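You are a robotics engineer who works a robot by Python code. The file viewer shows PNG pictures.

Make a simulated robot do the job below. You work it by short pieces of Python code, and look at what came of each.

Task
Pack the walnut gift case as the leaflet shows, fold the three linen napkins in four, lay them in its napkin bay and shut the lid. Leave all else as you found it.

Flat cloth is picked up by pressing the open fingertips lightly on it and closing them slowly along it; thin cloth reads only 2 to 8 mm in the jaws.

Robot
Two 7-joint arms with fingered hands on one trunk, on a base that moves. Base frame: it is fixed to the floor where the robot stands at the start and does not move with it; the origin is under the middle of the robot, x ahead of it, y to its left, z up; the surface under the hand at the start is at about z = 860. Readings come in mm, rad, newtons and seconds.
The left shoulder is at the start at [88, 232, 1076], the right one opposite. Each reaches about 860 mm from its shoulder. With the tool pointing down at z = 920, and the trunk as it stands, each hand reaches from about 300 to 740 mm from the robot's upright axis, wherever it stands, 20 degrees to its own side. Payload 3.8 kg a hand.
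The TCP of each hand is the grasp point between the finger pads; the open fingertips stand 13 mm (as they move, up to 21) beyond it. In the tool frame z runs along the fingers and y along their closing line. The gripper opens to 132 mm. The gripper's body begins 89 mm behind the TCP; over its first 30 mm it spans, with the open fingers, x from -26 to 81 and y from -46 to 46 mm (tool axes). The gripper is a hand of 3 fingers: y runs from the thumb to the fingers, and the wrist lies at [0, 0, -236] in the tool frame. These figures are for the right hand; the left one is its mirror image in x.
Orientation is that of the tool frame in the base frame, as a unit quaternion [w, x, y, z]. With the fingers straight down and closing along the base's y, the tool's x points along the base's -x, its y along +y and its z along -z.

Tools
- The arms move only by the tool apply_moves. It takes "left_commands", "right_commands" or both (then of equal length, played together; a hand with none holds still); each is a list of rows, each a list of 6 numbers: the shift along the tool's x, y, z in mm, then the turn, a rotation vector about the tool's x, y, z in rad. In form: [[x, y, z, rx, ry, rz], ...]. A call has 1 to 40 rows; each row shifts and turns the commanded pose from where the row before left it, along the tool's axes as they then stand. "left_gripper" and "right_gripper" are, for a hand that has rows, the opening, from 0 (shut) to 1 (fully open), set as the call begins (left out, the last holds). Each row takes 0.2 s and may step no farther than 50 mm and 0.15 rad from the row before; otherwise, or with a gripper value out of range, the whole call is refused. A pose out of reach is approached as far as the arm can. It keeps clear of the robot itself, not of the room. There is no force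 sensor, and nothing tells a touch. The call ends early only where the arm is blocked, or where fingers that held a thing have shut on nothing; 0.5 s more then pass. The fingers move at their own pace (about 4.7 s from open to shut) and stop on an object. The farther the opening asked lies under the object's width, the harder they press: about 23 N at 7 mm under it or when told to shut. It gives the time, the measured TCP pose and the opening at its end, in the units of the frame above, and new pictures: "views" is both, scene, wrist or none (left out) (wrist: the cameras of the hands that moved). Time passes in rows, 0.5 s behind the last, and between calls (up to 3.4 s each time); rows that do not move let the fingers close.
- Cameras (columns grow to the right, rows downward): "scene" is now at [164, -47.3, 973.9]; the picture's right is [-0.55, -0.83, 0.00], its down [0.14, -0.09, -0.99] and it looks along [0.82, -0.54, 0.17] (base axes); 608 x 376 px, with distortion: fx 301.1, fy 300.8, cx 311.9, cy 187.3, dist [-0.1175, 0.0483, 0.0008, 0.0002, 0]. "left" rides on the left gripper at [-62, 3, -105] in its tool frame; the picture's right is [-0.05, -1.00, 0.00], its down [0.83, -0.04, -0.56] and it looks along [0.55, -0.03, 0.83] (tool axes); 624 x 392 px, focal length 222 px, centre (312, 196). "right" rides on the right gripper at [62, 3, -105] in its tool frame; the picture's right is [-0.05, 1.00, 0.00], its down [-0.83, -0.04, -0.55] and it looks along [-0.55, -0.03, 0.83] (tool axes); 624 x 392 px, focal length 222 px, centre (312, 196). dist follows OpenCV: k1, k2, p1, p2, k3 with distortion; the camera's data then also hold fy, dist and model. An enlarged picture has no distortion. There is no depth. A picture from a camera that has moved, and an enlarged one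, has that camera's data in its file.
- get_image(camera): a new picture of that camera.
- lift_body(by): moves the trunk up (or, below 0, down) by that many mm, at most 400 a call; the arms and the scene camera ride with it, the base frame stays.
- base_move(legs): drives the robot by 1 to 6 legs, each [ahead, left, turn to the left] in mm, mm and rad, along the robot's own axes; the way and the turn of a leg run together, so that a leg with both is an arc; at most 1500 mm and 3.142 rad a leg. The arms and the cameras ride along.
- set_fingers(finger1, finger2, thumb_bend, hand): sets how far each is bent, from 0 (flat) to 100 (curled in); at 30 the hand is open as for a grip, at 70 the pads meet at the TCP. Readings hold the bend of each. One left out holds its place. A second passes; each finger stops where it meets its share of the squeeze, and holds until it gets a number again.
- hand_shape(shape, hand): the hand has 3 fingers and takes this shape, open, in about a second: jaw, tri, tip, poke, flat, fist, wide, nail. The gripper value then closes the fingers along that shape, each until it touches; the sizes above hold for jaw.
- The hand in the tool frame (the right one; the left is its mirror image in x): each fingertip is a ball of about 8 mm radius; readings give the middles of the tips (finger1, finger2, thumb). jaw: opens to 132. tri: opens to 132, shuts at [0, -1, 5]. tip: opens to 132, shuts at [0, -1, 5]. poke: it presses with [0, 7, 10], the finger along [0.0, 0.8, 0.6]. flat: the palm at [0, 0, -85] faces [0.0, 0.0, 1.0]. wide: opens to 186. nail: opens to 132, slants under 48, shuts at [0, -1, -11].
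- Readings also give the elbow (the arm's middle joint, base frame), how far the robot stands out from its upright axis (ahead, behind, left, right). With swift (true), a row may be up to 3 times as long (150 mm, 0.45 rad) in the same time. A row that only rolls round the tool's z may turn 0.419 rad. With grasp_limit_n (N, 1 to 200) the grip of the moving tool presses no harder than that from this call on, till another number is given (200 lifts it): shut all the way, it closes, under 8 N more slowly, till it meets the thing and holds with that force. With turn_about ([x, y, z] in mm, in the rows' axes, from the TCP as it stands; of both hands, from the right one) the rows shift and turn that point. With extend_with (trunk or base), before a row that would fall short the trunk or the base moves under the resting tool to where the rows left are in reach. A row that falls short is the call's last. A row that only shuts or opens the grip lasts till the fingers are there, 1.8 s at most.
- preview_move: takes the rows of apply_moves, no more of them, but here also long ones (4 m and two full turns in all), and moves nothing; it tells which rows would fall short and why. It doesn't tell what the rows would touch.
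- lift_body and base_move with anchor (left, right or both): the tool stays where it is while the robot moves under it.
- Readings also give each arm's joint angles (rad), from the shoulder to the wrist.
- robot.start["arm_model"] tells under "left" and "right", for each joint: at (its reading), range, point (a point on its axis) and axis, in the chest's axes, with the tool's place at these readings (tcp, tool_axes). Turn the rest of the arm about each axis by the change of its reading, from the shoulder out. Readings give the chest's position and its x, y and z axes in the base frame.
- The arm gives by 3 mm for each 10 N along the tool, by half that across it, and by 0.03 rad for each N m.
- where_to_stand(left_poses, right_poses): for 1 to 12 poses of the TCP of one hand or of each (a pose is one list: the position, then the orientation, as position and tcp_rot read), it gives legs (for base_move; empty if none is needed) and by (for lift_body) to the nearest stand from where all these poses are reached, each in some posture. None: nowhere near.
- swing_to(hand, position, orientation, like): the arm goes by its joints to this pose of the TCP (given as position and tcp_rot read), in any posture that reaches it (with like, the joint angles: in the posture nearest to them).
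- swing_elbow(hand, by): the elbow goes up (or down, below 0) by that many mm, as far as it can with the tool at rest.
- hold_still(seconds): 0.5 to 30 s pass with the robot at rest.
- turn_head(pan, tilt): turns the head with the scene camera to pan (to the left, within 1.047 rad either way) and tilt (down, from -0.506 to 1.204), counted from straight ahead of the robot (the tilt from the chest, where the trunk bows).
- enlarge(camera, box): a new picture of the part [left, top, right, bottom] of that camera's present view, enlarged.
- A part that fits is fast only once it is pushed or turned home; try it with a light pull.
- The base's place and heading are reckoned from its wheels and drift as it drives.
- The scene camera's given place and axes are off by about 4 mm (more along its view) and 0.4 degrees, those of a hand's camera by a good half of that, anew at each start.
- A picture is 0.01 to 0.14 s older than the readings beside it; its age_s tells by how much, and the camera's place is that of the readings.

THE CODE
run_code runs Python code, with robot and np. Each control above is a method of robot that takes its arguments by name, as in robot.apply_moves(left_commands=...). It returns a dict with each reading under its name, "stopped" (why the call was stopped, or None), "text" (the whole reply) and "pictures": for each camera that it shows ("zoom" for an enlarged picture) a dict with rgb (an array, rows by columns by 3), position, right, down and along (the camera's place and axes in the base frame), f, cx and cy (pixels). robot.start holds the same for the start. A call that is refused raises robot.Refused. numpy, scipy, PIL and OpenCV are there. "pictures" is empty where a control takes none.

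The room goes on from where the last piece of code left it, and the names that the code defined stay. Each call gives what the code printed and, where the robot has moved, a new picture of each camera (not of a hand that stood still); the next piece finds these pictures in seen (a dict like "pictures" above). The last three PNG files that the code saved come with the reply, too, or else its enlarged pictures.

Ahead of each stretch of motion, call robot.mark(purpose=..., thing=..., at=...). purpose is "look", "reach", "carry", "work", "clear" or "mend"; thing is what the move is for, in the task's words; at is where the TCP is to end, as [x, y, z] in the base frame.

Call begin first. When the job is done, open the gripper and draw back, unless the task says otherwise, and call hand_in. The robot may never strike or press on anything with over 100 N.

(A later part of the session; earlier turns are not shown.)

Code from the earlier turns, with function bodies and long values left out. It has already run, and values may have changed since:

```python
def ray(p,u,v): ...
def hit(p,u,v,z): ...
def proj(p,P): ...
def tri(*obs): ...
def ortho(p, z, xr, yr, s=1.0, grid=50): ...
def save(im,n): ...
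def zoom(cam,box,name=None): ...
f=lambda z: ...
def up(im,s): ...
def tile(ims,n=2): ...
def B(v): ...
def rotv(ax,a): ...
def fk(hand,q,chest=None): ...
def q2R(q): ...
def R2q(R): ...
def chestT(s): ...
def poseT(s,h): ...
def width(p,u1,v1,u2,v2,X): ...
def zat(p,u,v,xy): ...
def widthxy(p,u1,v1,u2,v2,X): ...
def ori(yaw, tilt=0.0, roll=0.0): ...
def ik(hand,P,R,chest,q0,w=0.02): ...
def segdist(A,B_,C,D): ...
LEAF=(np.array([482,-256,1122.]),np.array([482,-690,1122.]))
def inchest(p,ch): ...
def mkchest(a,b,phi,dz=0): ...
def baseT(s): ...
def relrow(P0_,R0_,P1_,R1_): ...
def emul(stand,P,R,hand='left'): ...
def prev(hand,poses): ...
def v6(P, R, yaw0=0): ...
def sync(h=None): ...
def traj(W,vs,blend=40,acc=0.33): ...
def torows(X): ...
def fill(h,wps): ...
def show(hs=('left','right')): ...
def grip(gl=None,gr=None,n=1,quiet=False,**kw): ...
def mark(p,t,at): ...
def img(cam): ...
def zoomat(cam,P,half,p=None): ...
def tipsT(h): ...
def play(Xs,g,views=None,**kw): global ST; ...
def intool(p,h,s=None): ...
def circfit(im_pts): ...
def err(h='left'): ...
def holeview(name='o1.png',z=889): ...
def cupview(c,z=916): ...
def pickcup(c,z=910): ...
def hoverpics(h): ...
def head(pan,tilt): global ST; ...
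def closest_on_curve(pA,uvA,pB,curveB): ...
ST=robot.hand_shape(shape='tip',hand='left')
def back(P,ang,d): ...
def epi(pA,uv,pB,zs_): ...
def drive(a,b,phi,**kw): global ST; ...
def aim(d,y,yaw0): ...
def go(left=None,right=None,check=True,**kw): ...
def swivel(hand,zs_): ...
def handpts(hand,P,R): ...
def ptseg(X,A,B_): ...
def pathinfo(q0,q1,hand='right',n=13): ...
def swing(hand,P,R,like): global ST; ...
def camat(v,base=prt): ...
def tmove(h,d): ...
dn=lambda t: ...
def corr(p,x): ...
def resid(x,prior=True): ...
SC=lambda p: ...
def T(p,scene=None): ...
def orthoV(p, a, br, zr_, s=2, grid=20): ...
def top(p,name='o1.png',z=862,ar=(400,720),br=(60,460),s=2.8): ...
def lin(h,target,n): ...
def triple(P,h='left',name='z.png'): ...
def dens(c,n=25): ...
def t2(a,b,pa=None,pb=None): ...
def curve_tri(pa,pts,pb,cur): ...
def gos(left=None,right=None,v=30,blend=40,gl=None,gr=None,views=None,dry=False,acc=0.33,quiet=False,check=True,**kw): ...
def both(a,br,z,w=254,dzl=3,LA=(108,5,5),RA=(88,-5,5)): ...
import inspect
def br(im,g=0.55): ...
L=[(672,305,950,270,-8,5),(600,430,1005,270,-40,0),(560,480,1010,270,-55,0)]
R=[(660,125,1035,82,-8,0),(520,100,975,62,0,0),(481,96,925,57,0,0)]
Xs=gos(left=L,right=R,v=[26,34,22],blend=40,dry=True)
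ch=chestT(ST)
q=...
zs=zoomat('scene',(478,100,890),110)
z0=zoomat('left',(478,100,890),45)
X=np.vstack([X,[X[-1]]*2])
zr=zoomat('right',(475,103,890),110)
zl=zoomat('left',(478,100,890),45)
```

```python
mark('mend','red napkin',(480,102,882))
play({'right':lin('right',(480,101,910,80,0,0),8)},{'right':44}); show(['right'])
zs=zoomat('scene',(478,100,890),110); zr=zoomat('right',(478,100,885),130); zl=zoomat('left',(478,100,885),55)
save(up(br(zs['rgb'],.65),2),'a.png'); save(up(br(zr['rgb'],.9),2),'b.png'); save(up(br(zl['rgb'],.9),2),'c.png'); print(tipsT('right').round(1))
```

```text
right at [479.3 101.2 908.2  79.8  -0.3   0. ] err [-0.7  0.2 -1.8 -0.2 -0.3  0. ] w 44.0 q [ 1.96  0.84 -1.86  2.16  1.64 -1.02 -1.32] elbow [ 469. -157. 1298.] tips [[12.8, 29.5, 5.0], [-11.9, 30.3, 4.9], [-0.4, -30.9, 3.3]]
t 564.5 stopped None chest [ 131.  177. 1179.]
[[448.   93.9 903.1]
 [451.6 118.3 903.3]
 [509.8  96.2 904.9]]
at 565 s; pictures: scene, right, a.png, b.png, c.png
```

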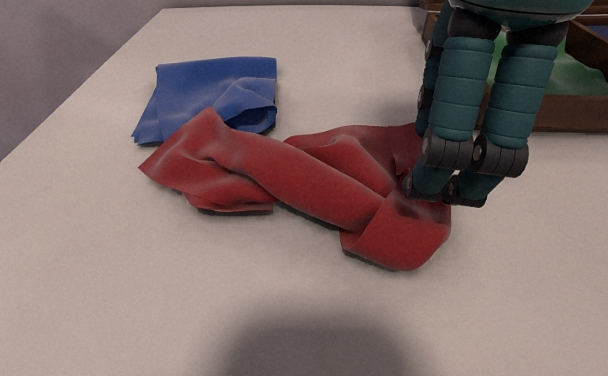

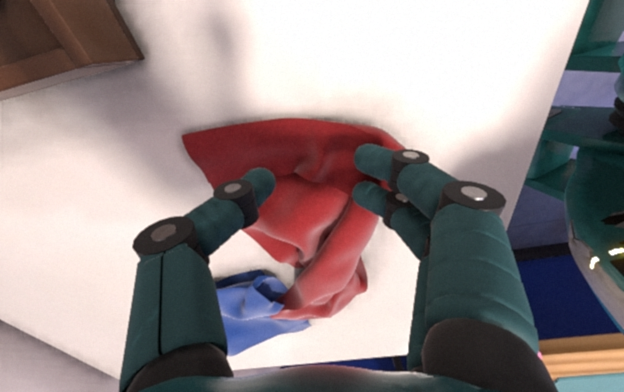

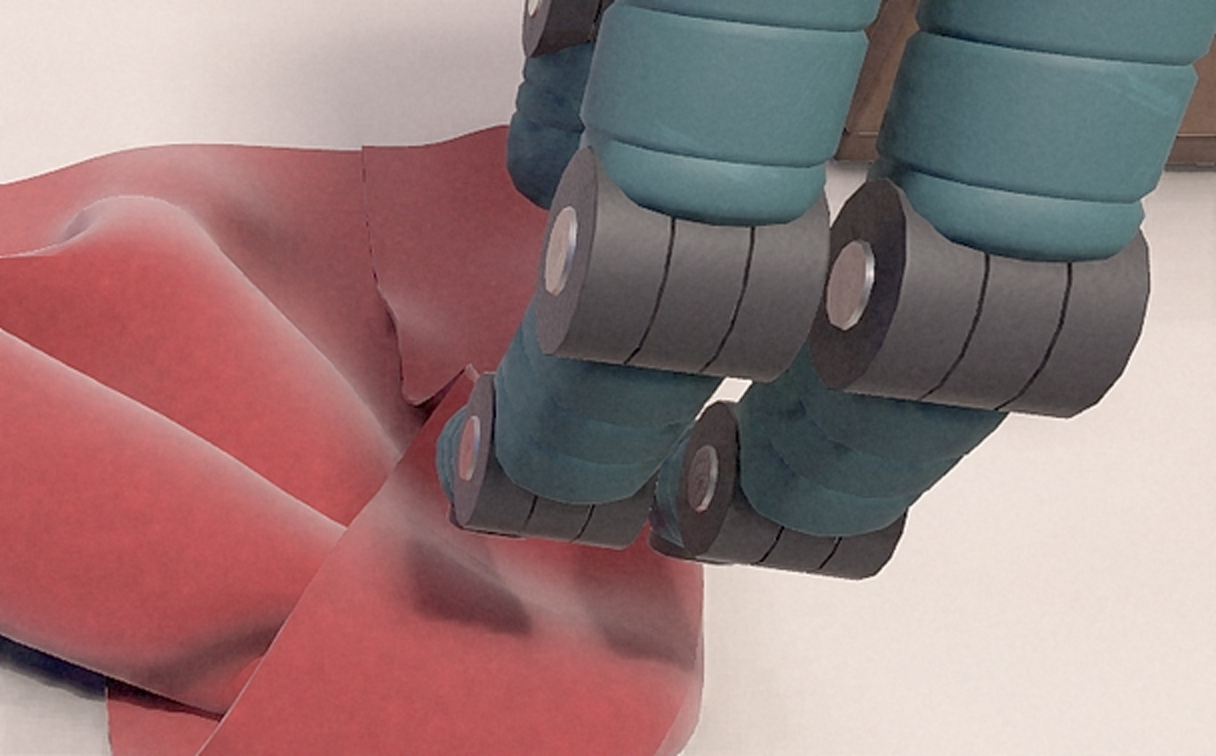

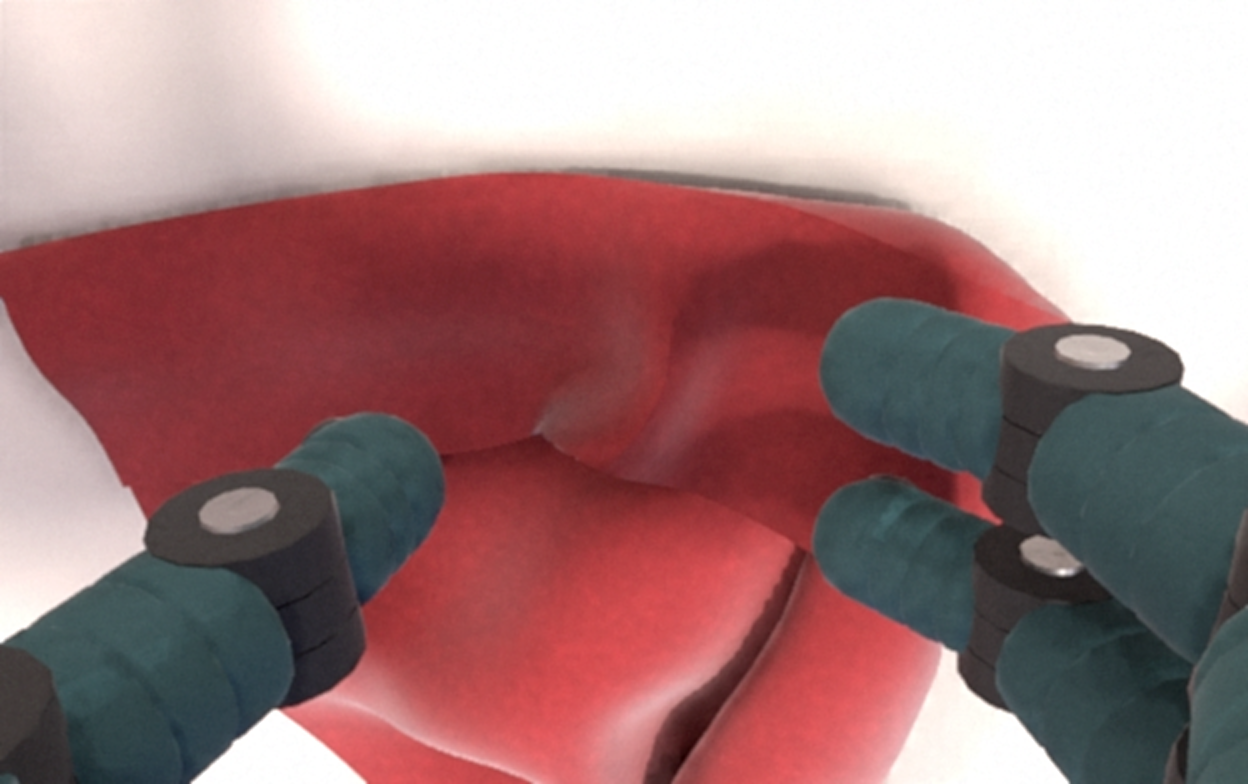

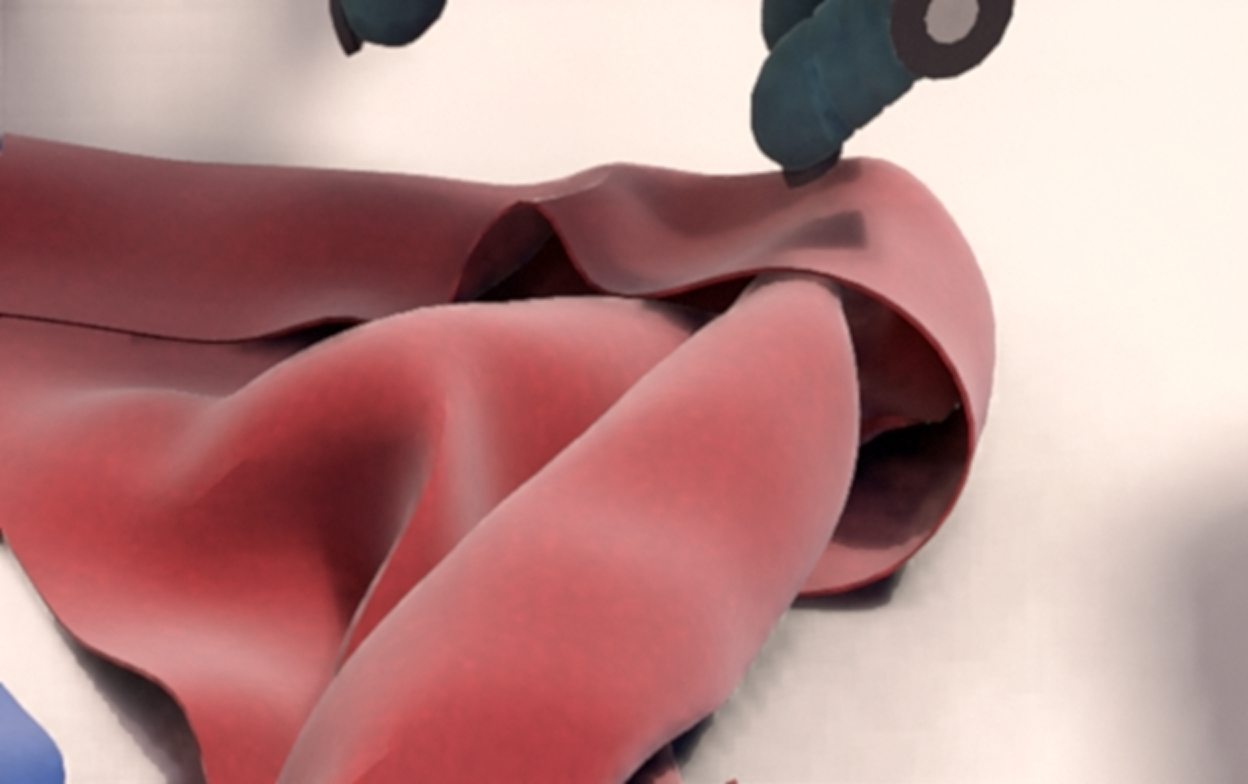

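```python
print(t2((468,365),(530,202),zs,zl)); print(t2((363,147),(0,315),zs,zl))
curve_tri(zl,[(250,341),(330,320),(455,298),(490,225),(530,202),(560,235),(600,280),(650,295),(720,278),(790,269),(880,295),(950,370),(975,440)],zr,[(125,486),(440,456),(540,432),(580,460),(680,490),(800,548),(880,600),(940,650)])
for nm,p in [('peak',(484,110,890))]: print(proj(zr,p)*2)
```

```text
(array([491.06, 110.32, 881.22]), [1.0, 1.0])
(array([570.09, 109.37, 860.08]), [0.8, 0.8])
(250, 341) [530. 113. 861.] 0.9
(330, 320) [519. 112. 865.] 0.1
(455, 298) [500. 111. 869.] 0.1
(490, 225) [496. 107. 877.] 0.2
(530, 202) [491. 106. 880.] 0.1
(560, 235) [486. 112. 879.] 0.1
(600, 280) [480. 118. 877.] 0.1
(650, 295) [473. 122. 877.] 0.2
(720, 278) [464. 126. 883.] 0.1
(790, 269) [456. 132. 888.] 0.0
(880, 295) [445. 143. 892.] 0.0
(950, 370) [438. 152. 888.] 3.2
(975, 440) [435. 158. 882.] 5.1
[598.81 484.52]
at 565 s; pictures: none, as the robot has not moved
```

```python
zs=zoomat('scene',(430,135,875),95); zl=zoomat('left',(430,135,875),45)
save(up(br(zs['rgb'],.65),2),'a.png'); save(up(br(zl['rgb'],.9),2),'c.png'); print(zs['position'],zl['position'])
```

```text
[ 328.93  181.19 1041.56] [ 563.11  531.5  1120.3 ]
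at 565 s; pictures: a.png, c.png
```

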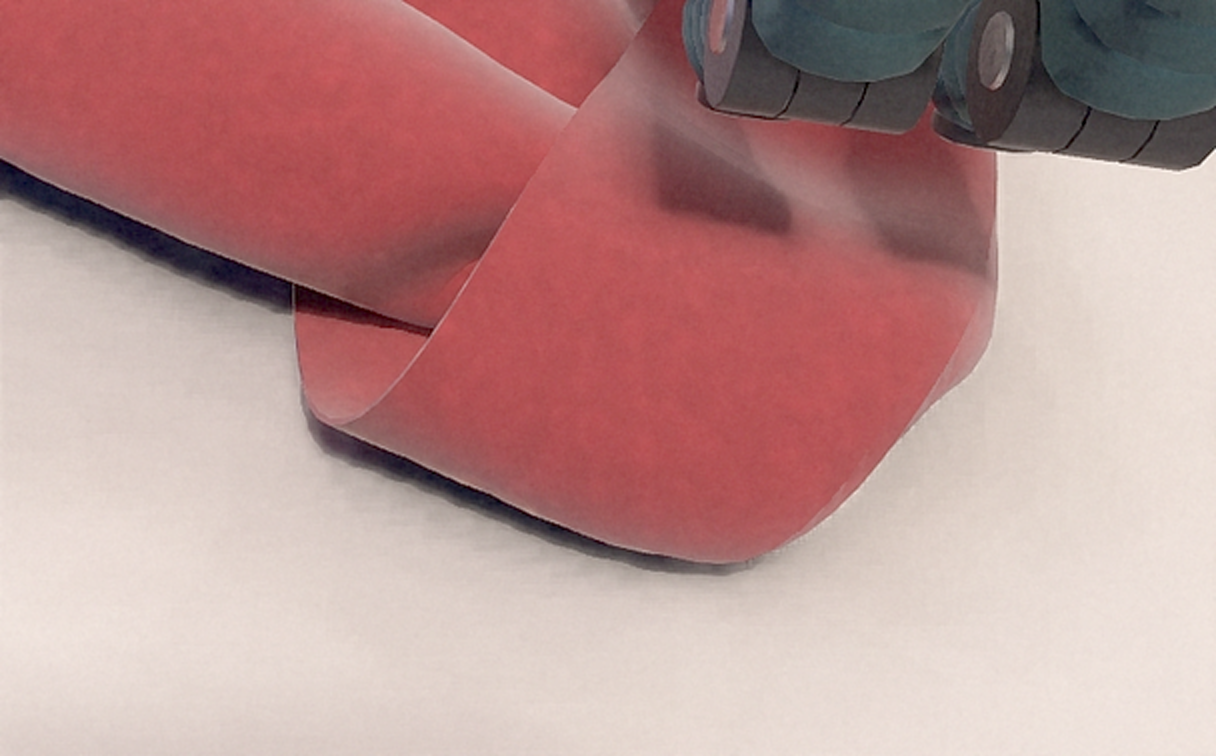

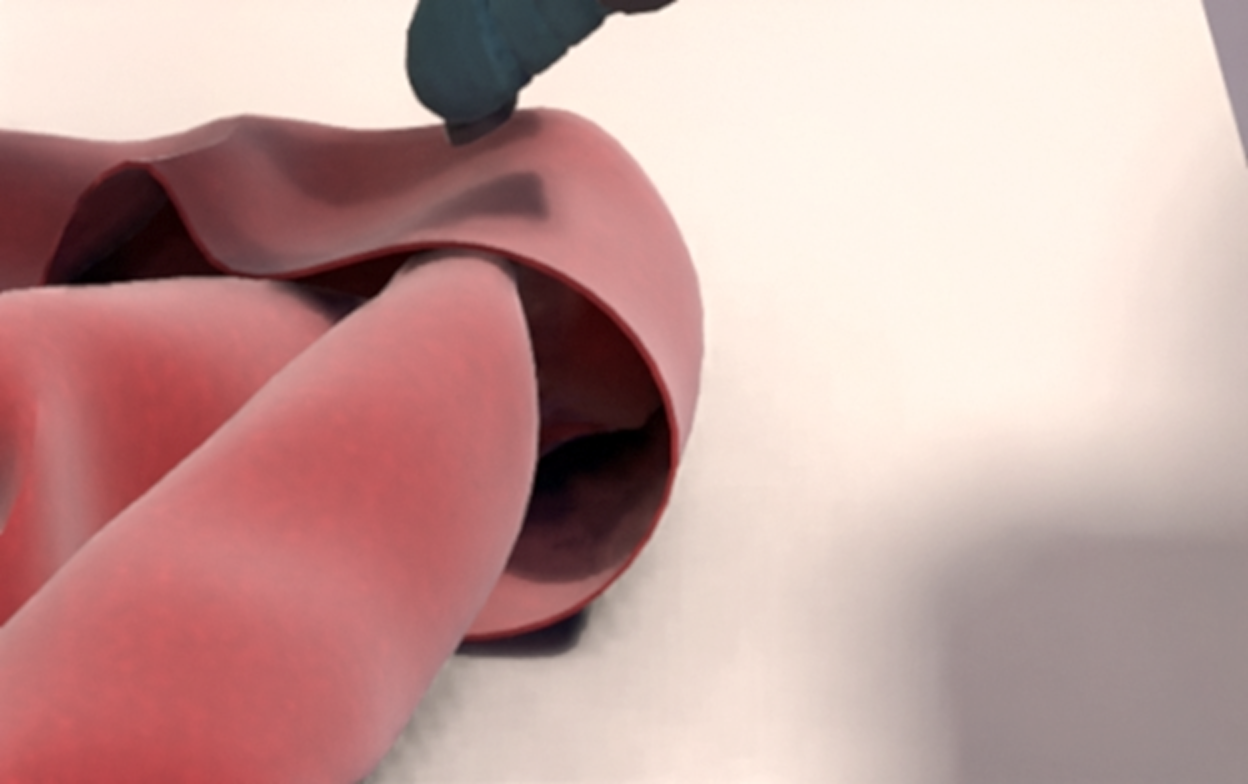

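```python
upper=[(280,275),(350,260),(430,243),(520,258),(590,293),(640,345),(670,405),(677,460),(660,520)]
lower=[(677,460),(660,520),(625,570),(575,610),(520,632),(465,639)]
curve_tri(zs,[(580,108),(530,185),(480,260),(432,332),(395,385),(360,415)],zl,upper)
curve_tri(zs,[(335,422),(310,405),(298,360),(294,290)],zl,lower)
for u,v in [(560,515),(730,563),(860,485),(990,340)]: print(hit(zs,u/2,v/2,874).round(0))
gos(right=[(440,125,912,68,0,0),(421,135,900,68,0,0),(421,135,879,68,0,0)],dry=True)
```

```text
(580, 108) [453. 135. 889.] 0.0
(530, 185) [442. 142. 890.] 0.1
(480, 260) [435. 148. 888.] 0.1
(432, 332) [429. 152. 882.] 0.0
(395, 385) [428. 156. 875.] 0.0
(360, 415) [427. 158. 873.] 1.8
(335, 422) [429. 160. 868.] 2.1
(310, 405) [430. 163. 870.] 2.1
(298, 360) [432. 165. 873.] 0.5
(294, 290) [432. 166. 886.] 0.0
[414. 140. 874.]
[409. 125. 874.]
[417. 110. 874.]
[434.  92. 874.]
6 rows: every row is in reach
right
at 565 s; pictures: scene
```

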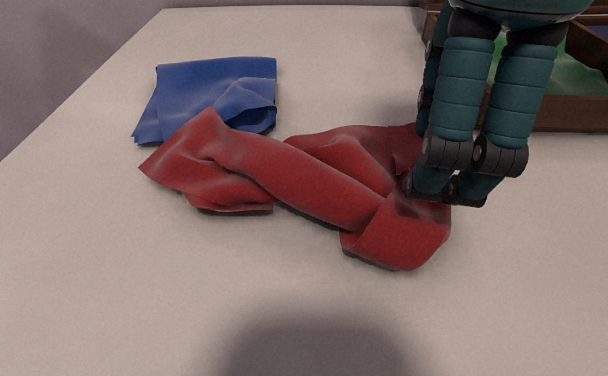

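```python
mark('reach','red napkin',(435,133,882))
gos(right=[(445,125,914,68,0,0),(423,139,908,61,0,0),(423,139,882,61,0,0)],v=[18,14,8],blend=10,gr=36,quiet=True); print(err('right').round(1))
z0=zoomat('left',(425,135,880),45)
X=lin('right',(434,133,882),6); X=np.vstack([X,[X[-1]]*2])
play({'right':X},{'right':0}); show(['right'])
zr=zoomat('right',(434,133,885),110); zl=zoomat('left',(425,135,880),45)
save(up(br(z0['rgb'],.9),2),'a.png'); save(up(br(zr['rgb'],.9),2),'b.png'); save(up(br(zl['rgb'],.9),2),'c.png')
```

```text
[-1.   1.1 -1.2 -0.  -0.2  0.1]
right at [433.1 134.4 880.9  61.   -0.2   0.1] err [-0.9  1.4 -1.1 -0.  -0.2  0.1] w 0.0 q [ 1.96  0.67 -1.89  2.22  1.52 -0.97 -0.73] elbow [ 485. -108. 1286.] tips [[12.0, 5.3, 6.8], [-11.4, 6.1, 6.3], [0.0, -9.9, 4.5]]
t 569.1 stopped None chest [ 131.  177. 1179.]
at 569 s; pictures: scene, right, a.png, b.png, c.png
```

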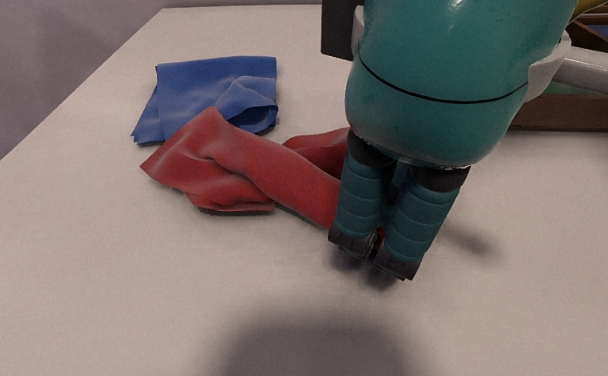

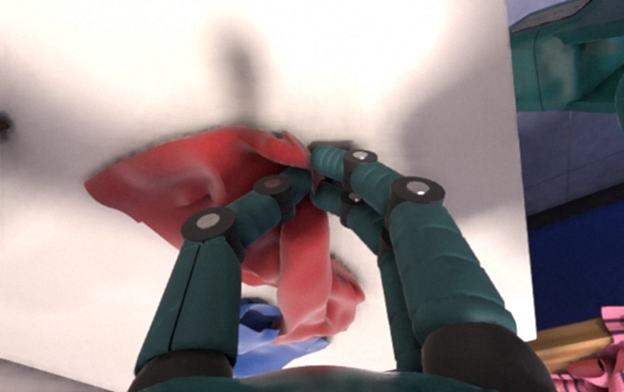

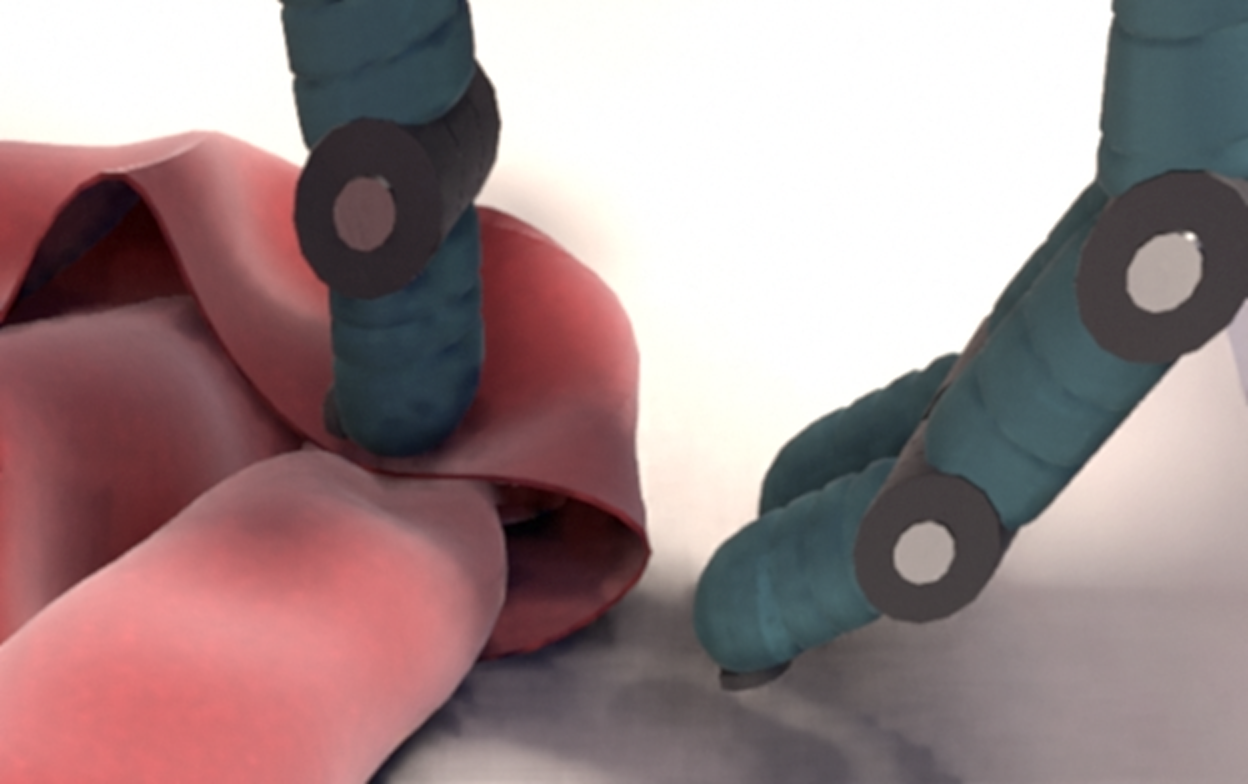

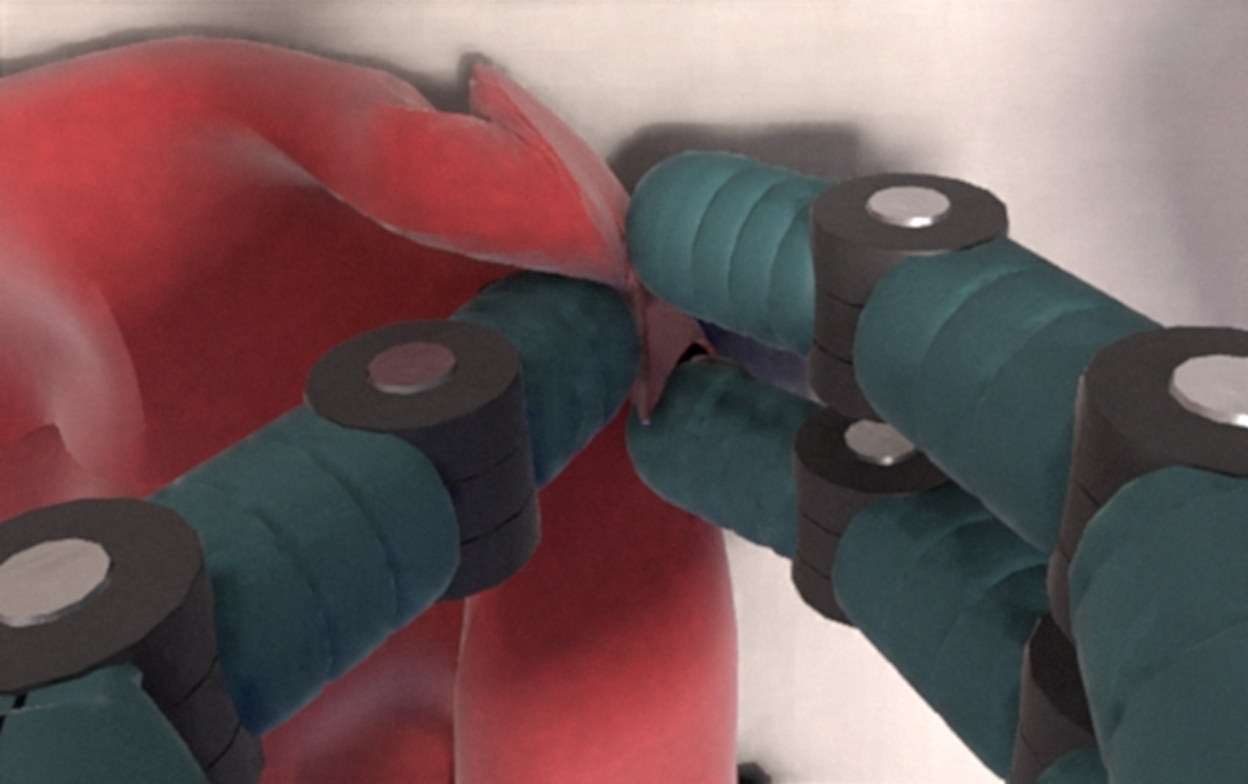

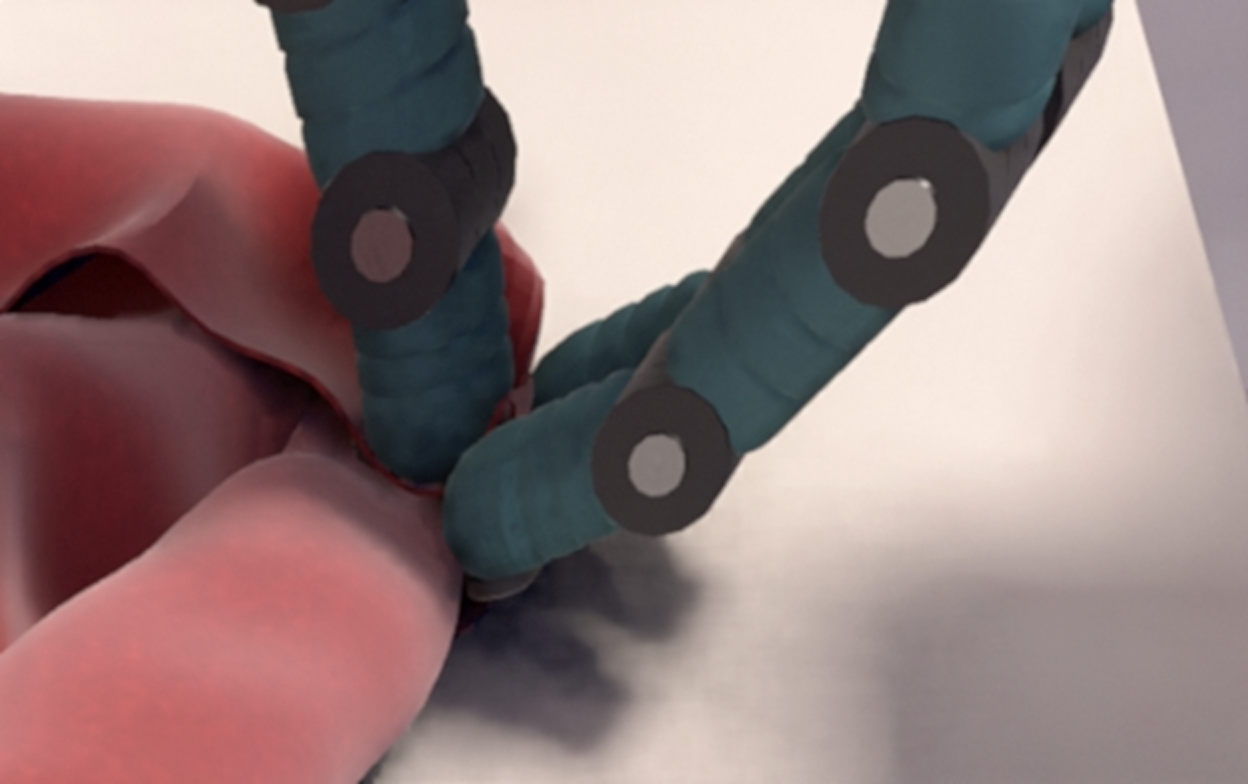

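```python
mark('work','red napkin',(510,255,1085))
gos(right=[(445,150,945,52,0,0),(480,210,1020,30,0,0),(510,255,1080,10,0,0)],v=[16,22,18],blend=30)
head(0.35,0.55)
ps=img('scene'); pl=img('left'); pr=img('right'); zl=zoomat('left',(510,270,980),170)
save(up(br(ps['rgb'],.7),2),'a.png'); save(up(br(zl['rgb'],.9),2),'b.png'); save(up(pr['rgb'],2),'c.png')
```

```text
right at [ 509.5  255.7 1078.6    9.9   -0.1   -0.2] err [-0.5  0.7 -1.4 -0.1 -0.1 -0.2] w 0.0 q [ 2.27  0.52 -1.64  1.63  2.15 -1.31 -0.3 ] elbow [ 449.  -32. 1376.] tips [[12.3, 4.9, 6.0], [-12.3, -4.8, -0.2], [-0.3, -5.2, 2.4]]
t 572.8 stopped None chest [ 131.  177. 1179.]
head [0.349, 0.55] [ 332.25  210.57 1066.31] [ 0.8   0.3  -0.52]
at 574 s; pictures: scene, right, a.png, b.png, c.png
```

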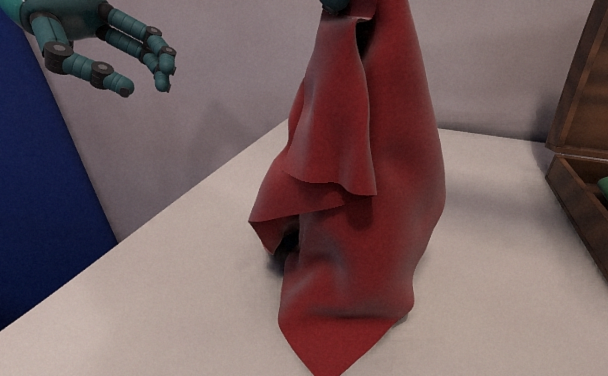

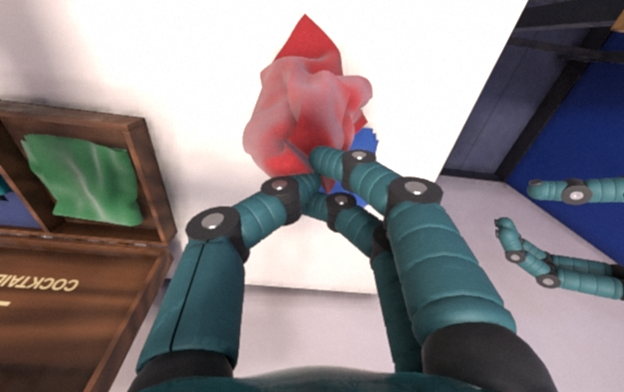

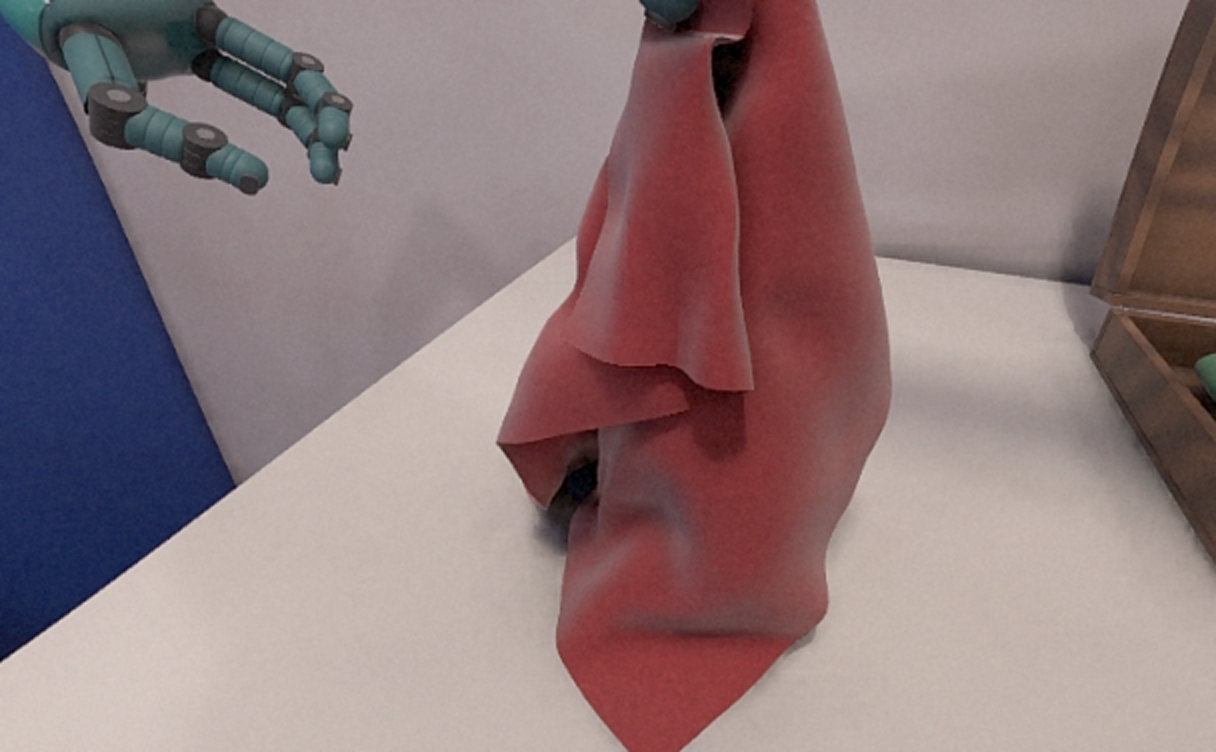

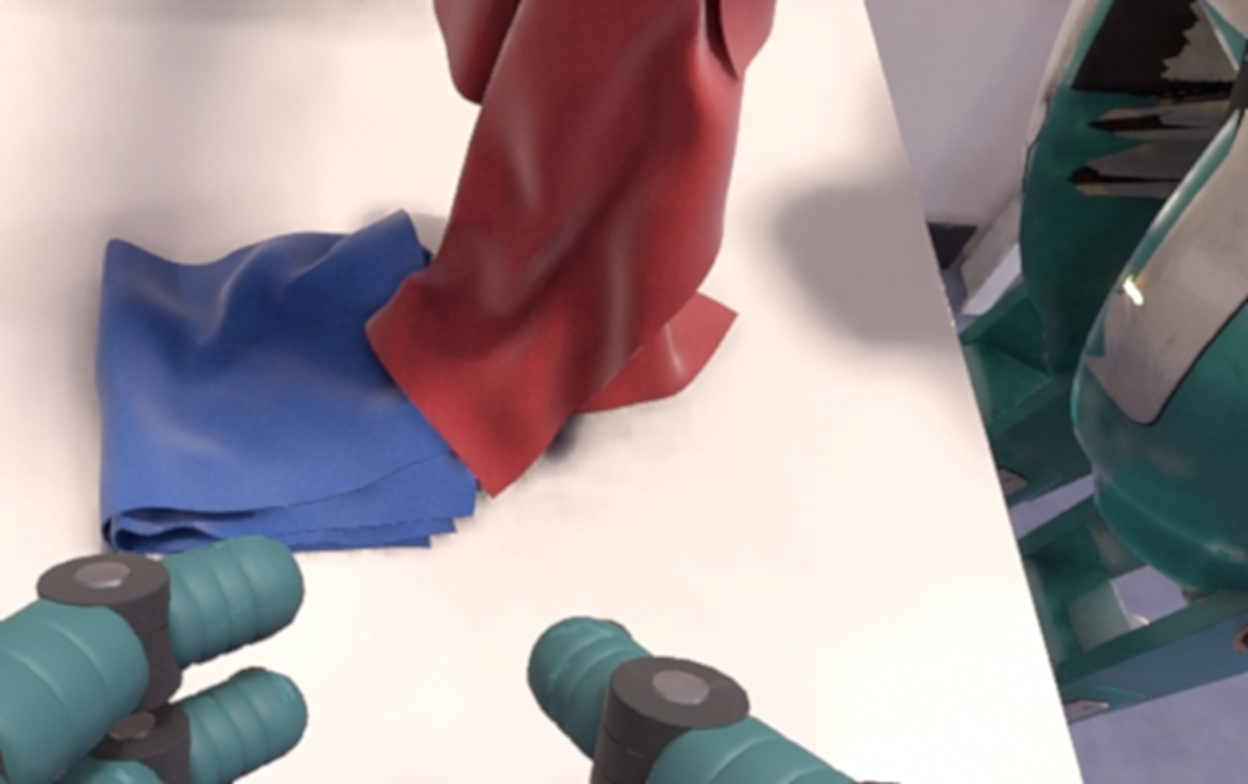

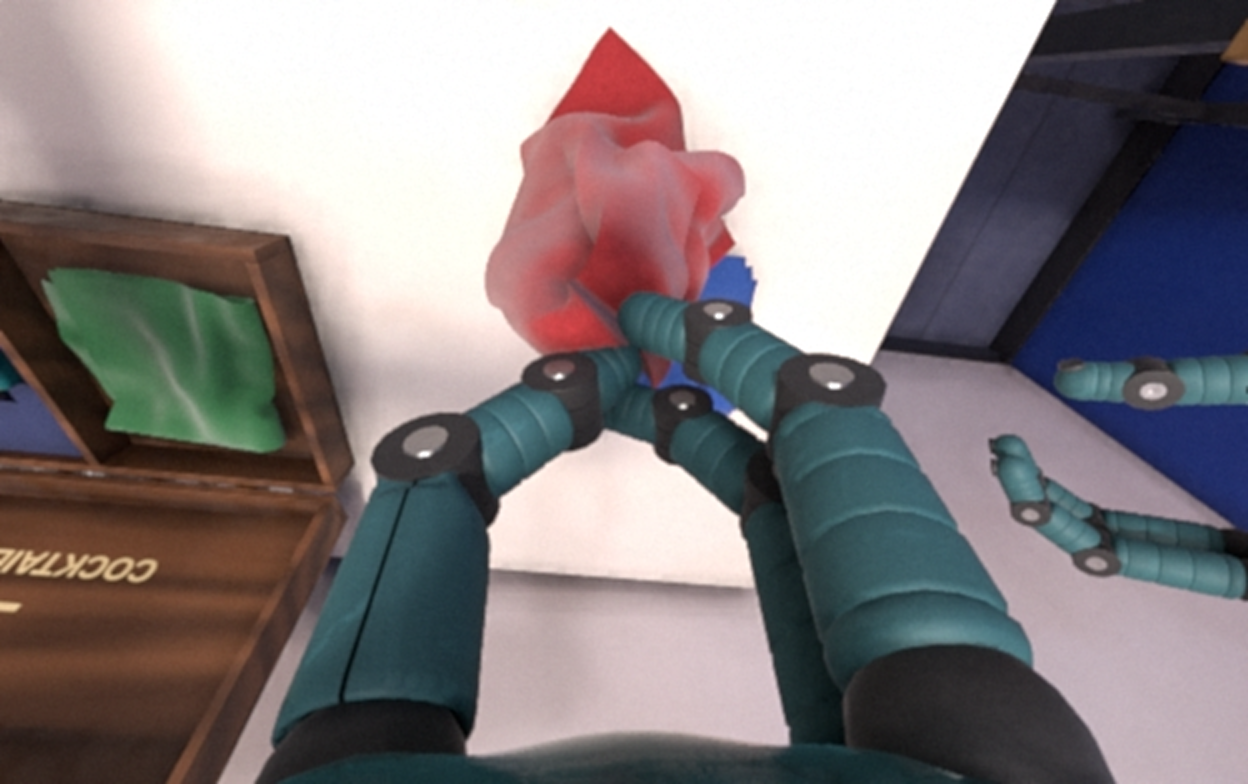

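```python
gos(right=[(515,265,1095,-70,0,0),(520,275,1110,-150,0,0)],v=42,blend=10)
ps=img('scene'); pl=img('left'); pr=img('right'); zl=zoomat('left',(530,280,960),170)
save(up(br(ps['rgb'],.7),2),'a.png'); save(up(br(zl['rgb'],.9),2),'b.png'); save(up(pr['rgb'],2),'c.png')
```

```text
right at [ 519.3  275.6 1109.5 -150.3    0.1    0.2] err [-0.7  0.6 -0.5 -0.3  0.1  0.2] w 0.0 q [ 2.5   0.44 -1.89  1.48  2.47 -1.22  2.28] elbow [ 405.   10. 1424.] tips [[12.4, 6.3, 6.2], [-12.3, -4.8, -0.2], [0.2, -3.6, 3.4]]
t 579.1 stopped None chest [ 131.  177. 1179.]
at 580 s; pictures: scene, right, a.png, b.png, c.png
```

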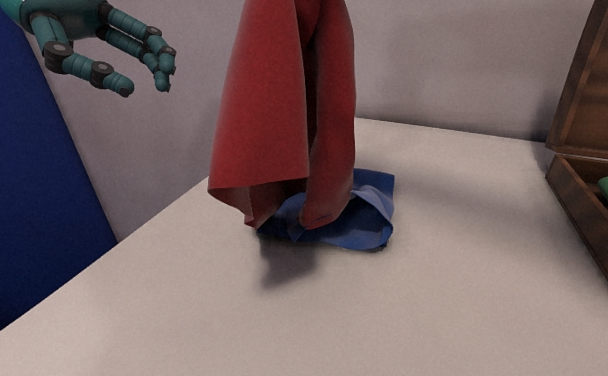

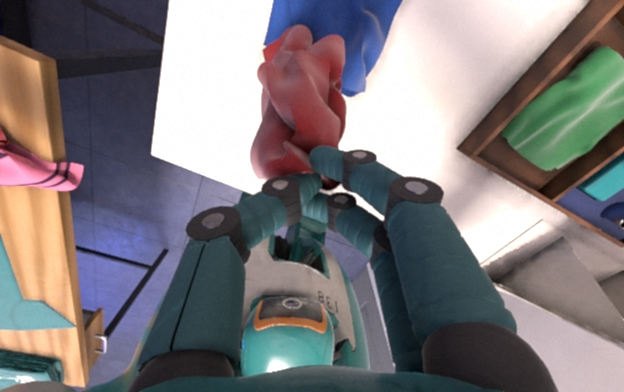

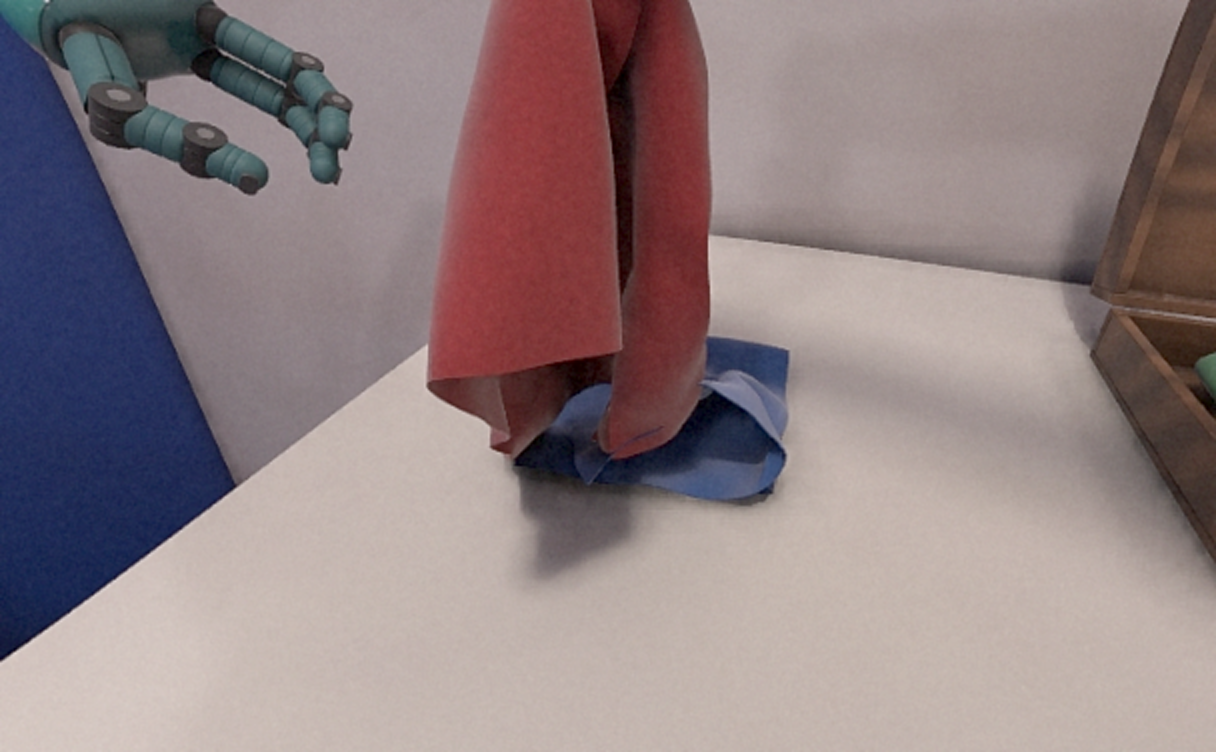

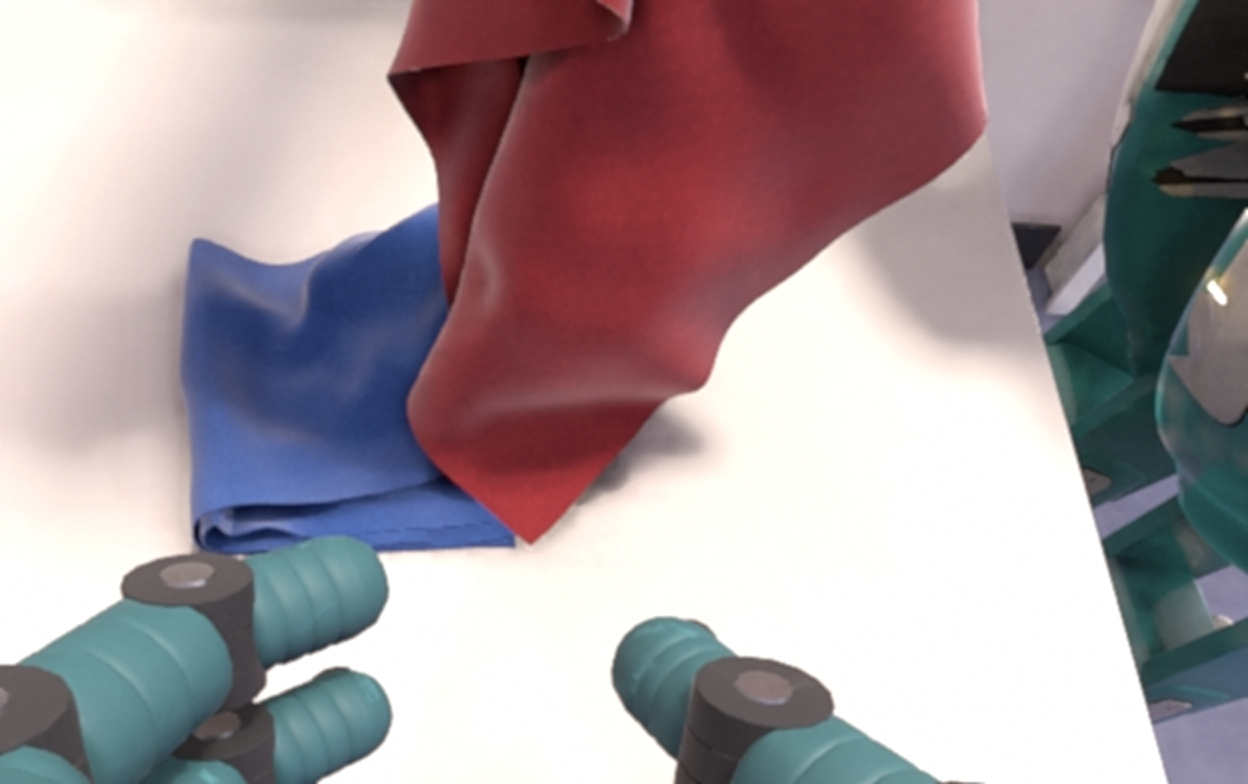

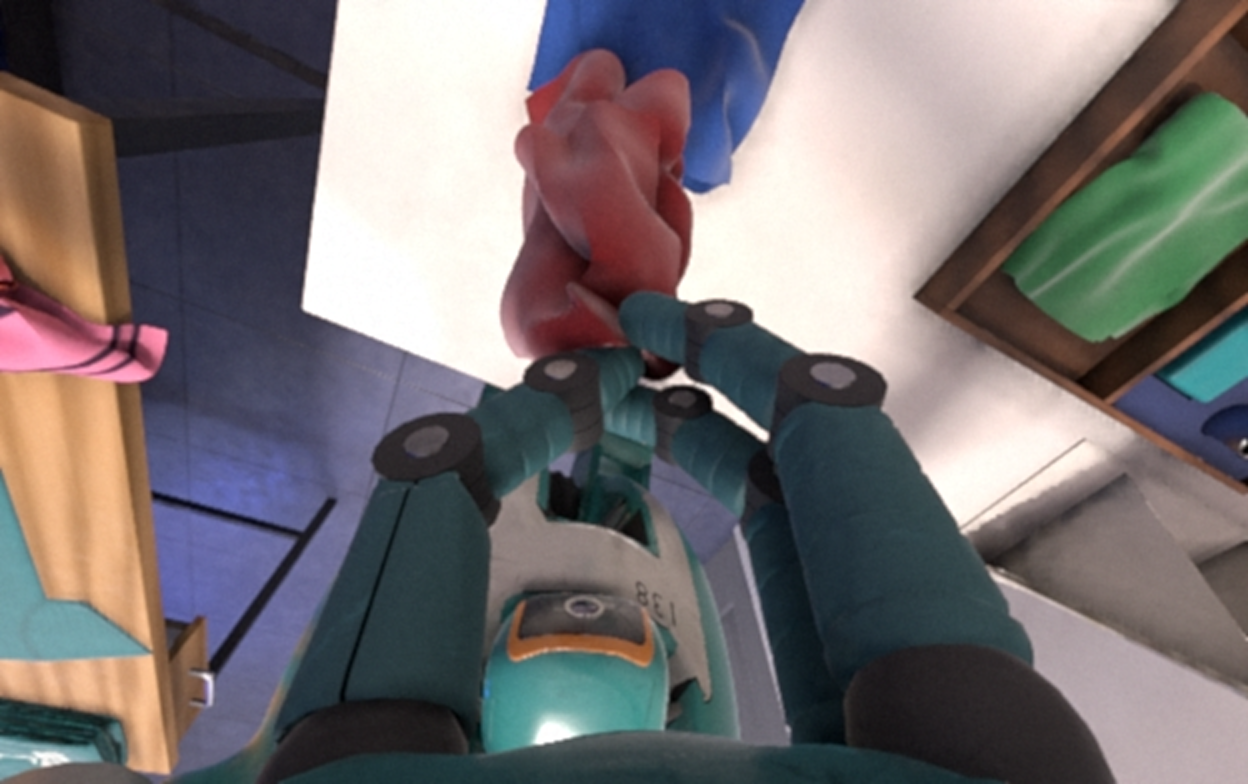

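```python
zs=T(zoom('scene',[170,110,420,265])); zk=T(zoom('scene',[240,160,410,265])); zl=T(zoom('left',[200,0,500,188]))
save(up(br(zs['rgb'],.55),2),'a.png'); save(up(br(zk['rgb'],.5),2),'b.png'); save(up(br(zl['rgb'],.8),2),'c.png')
```

```text
at 580 s; pictures: a.png, b.png, c.png
```

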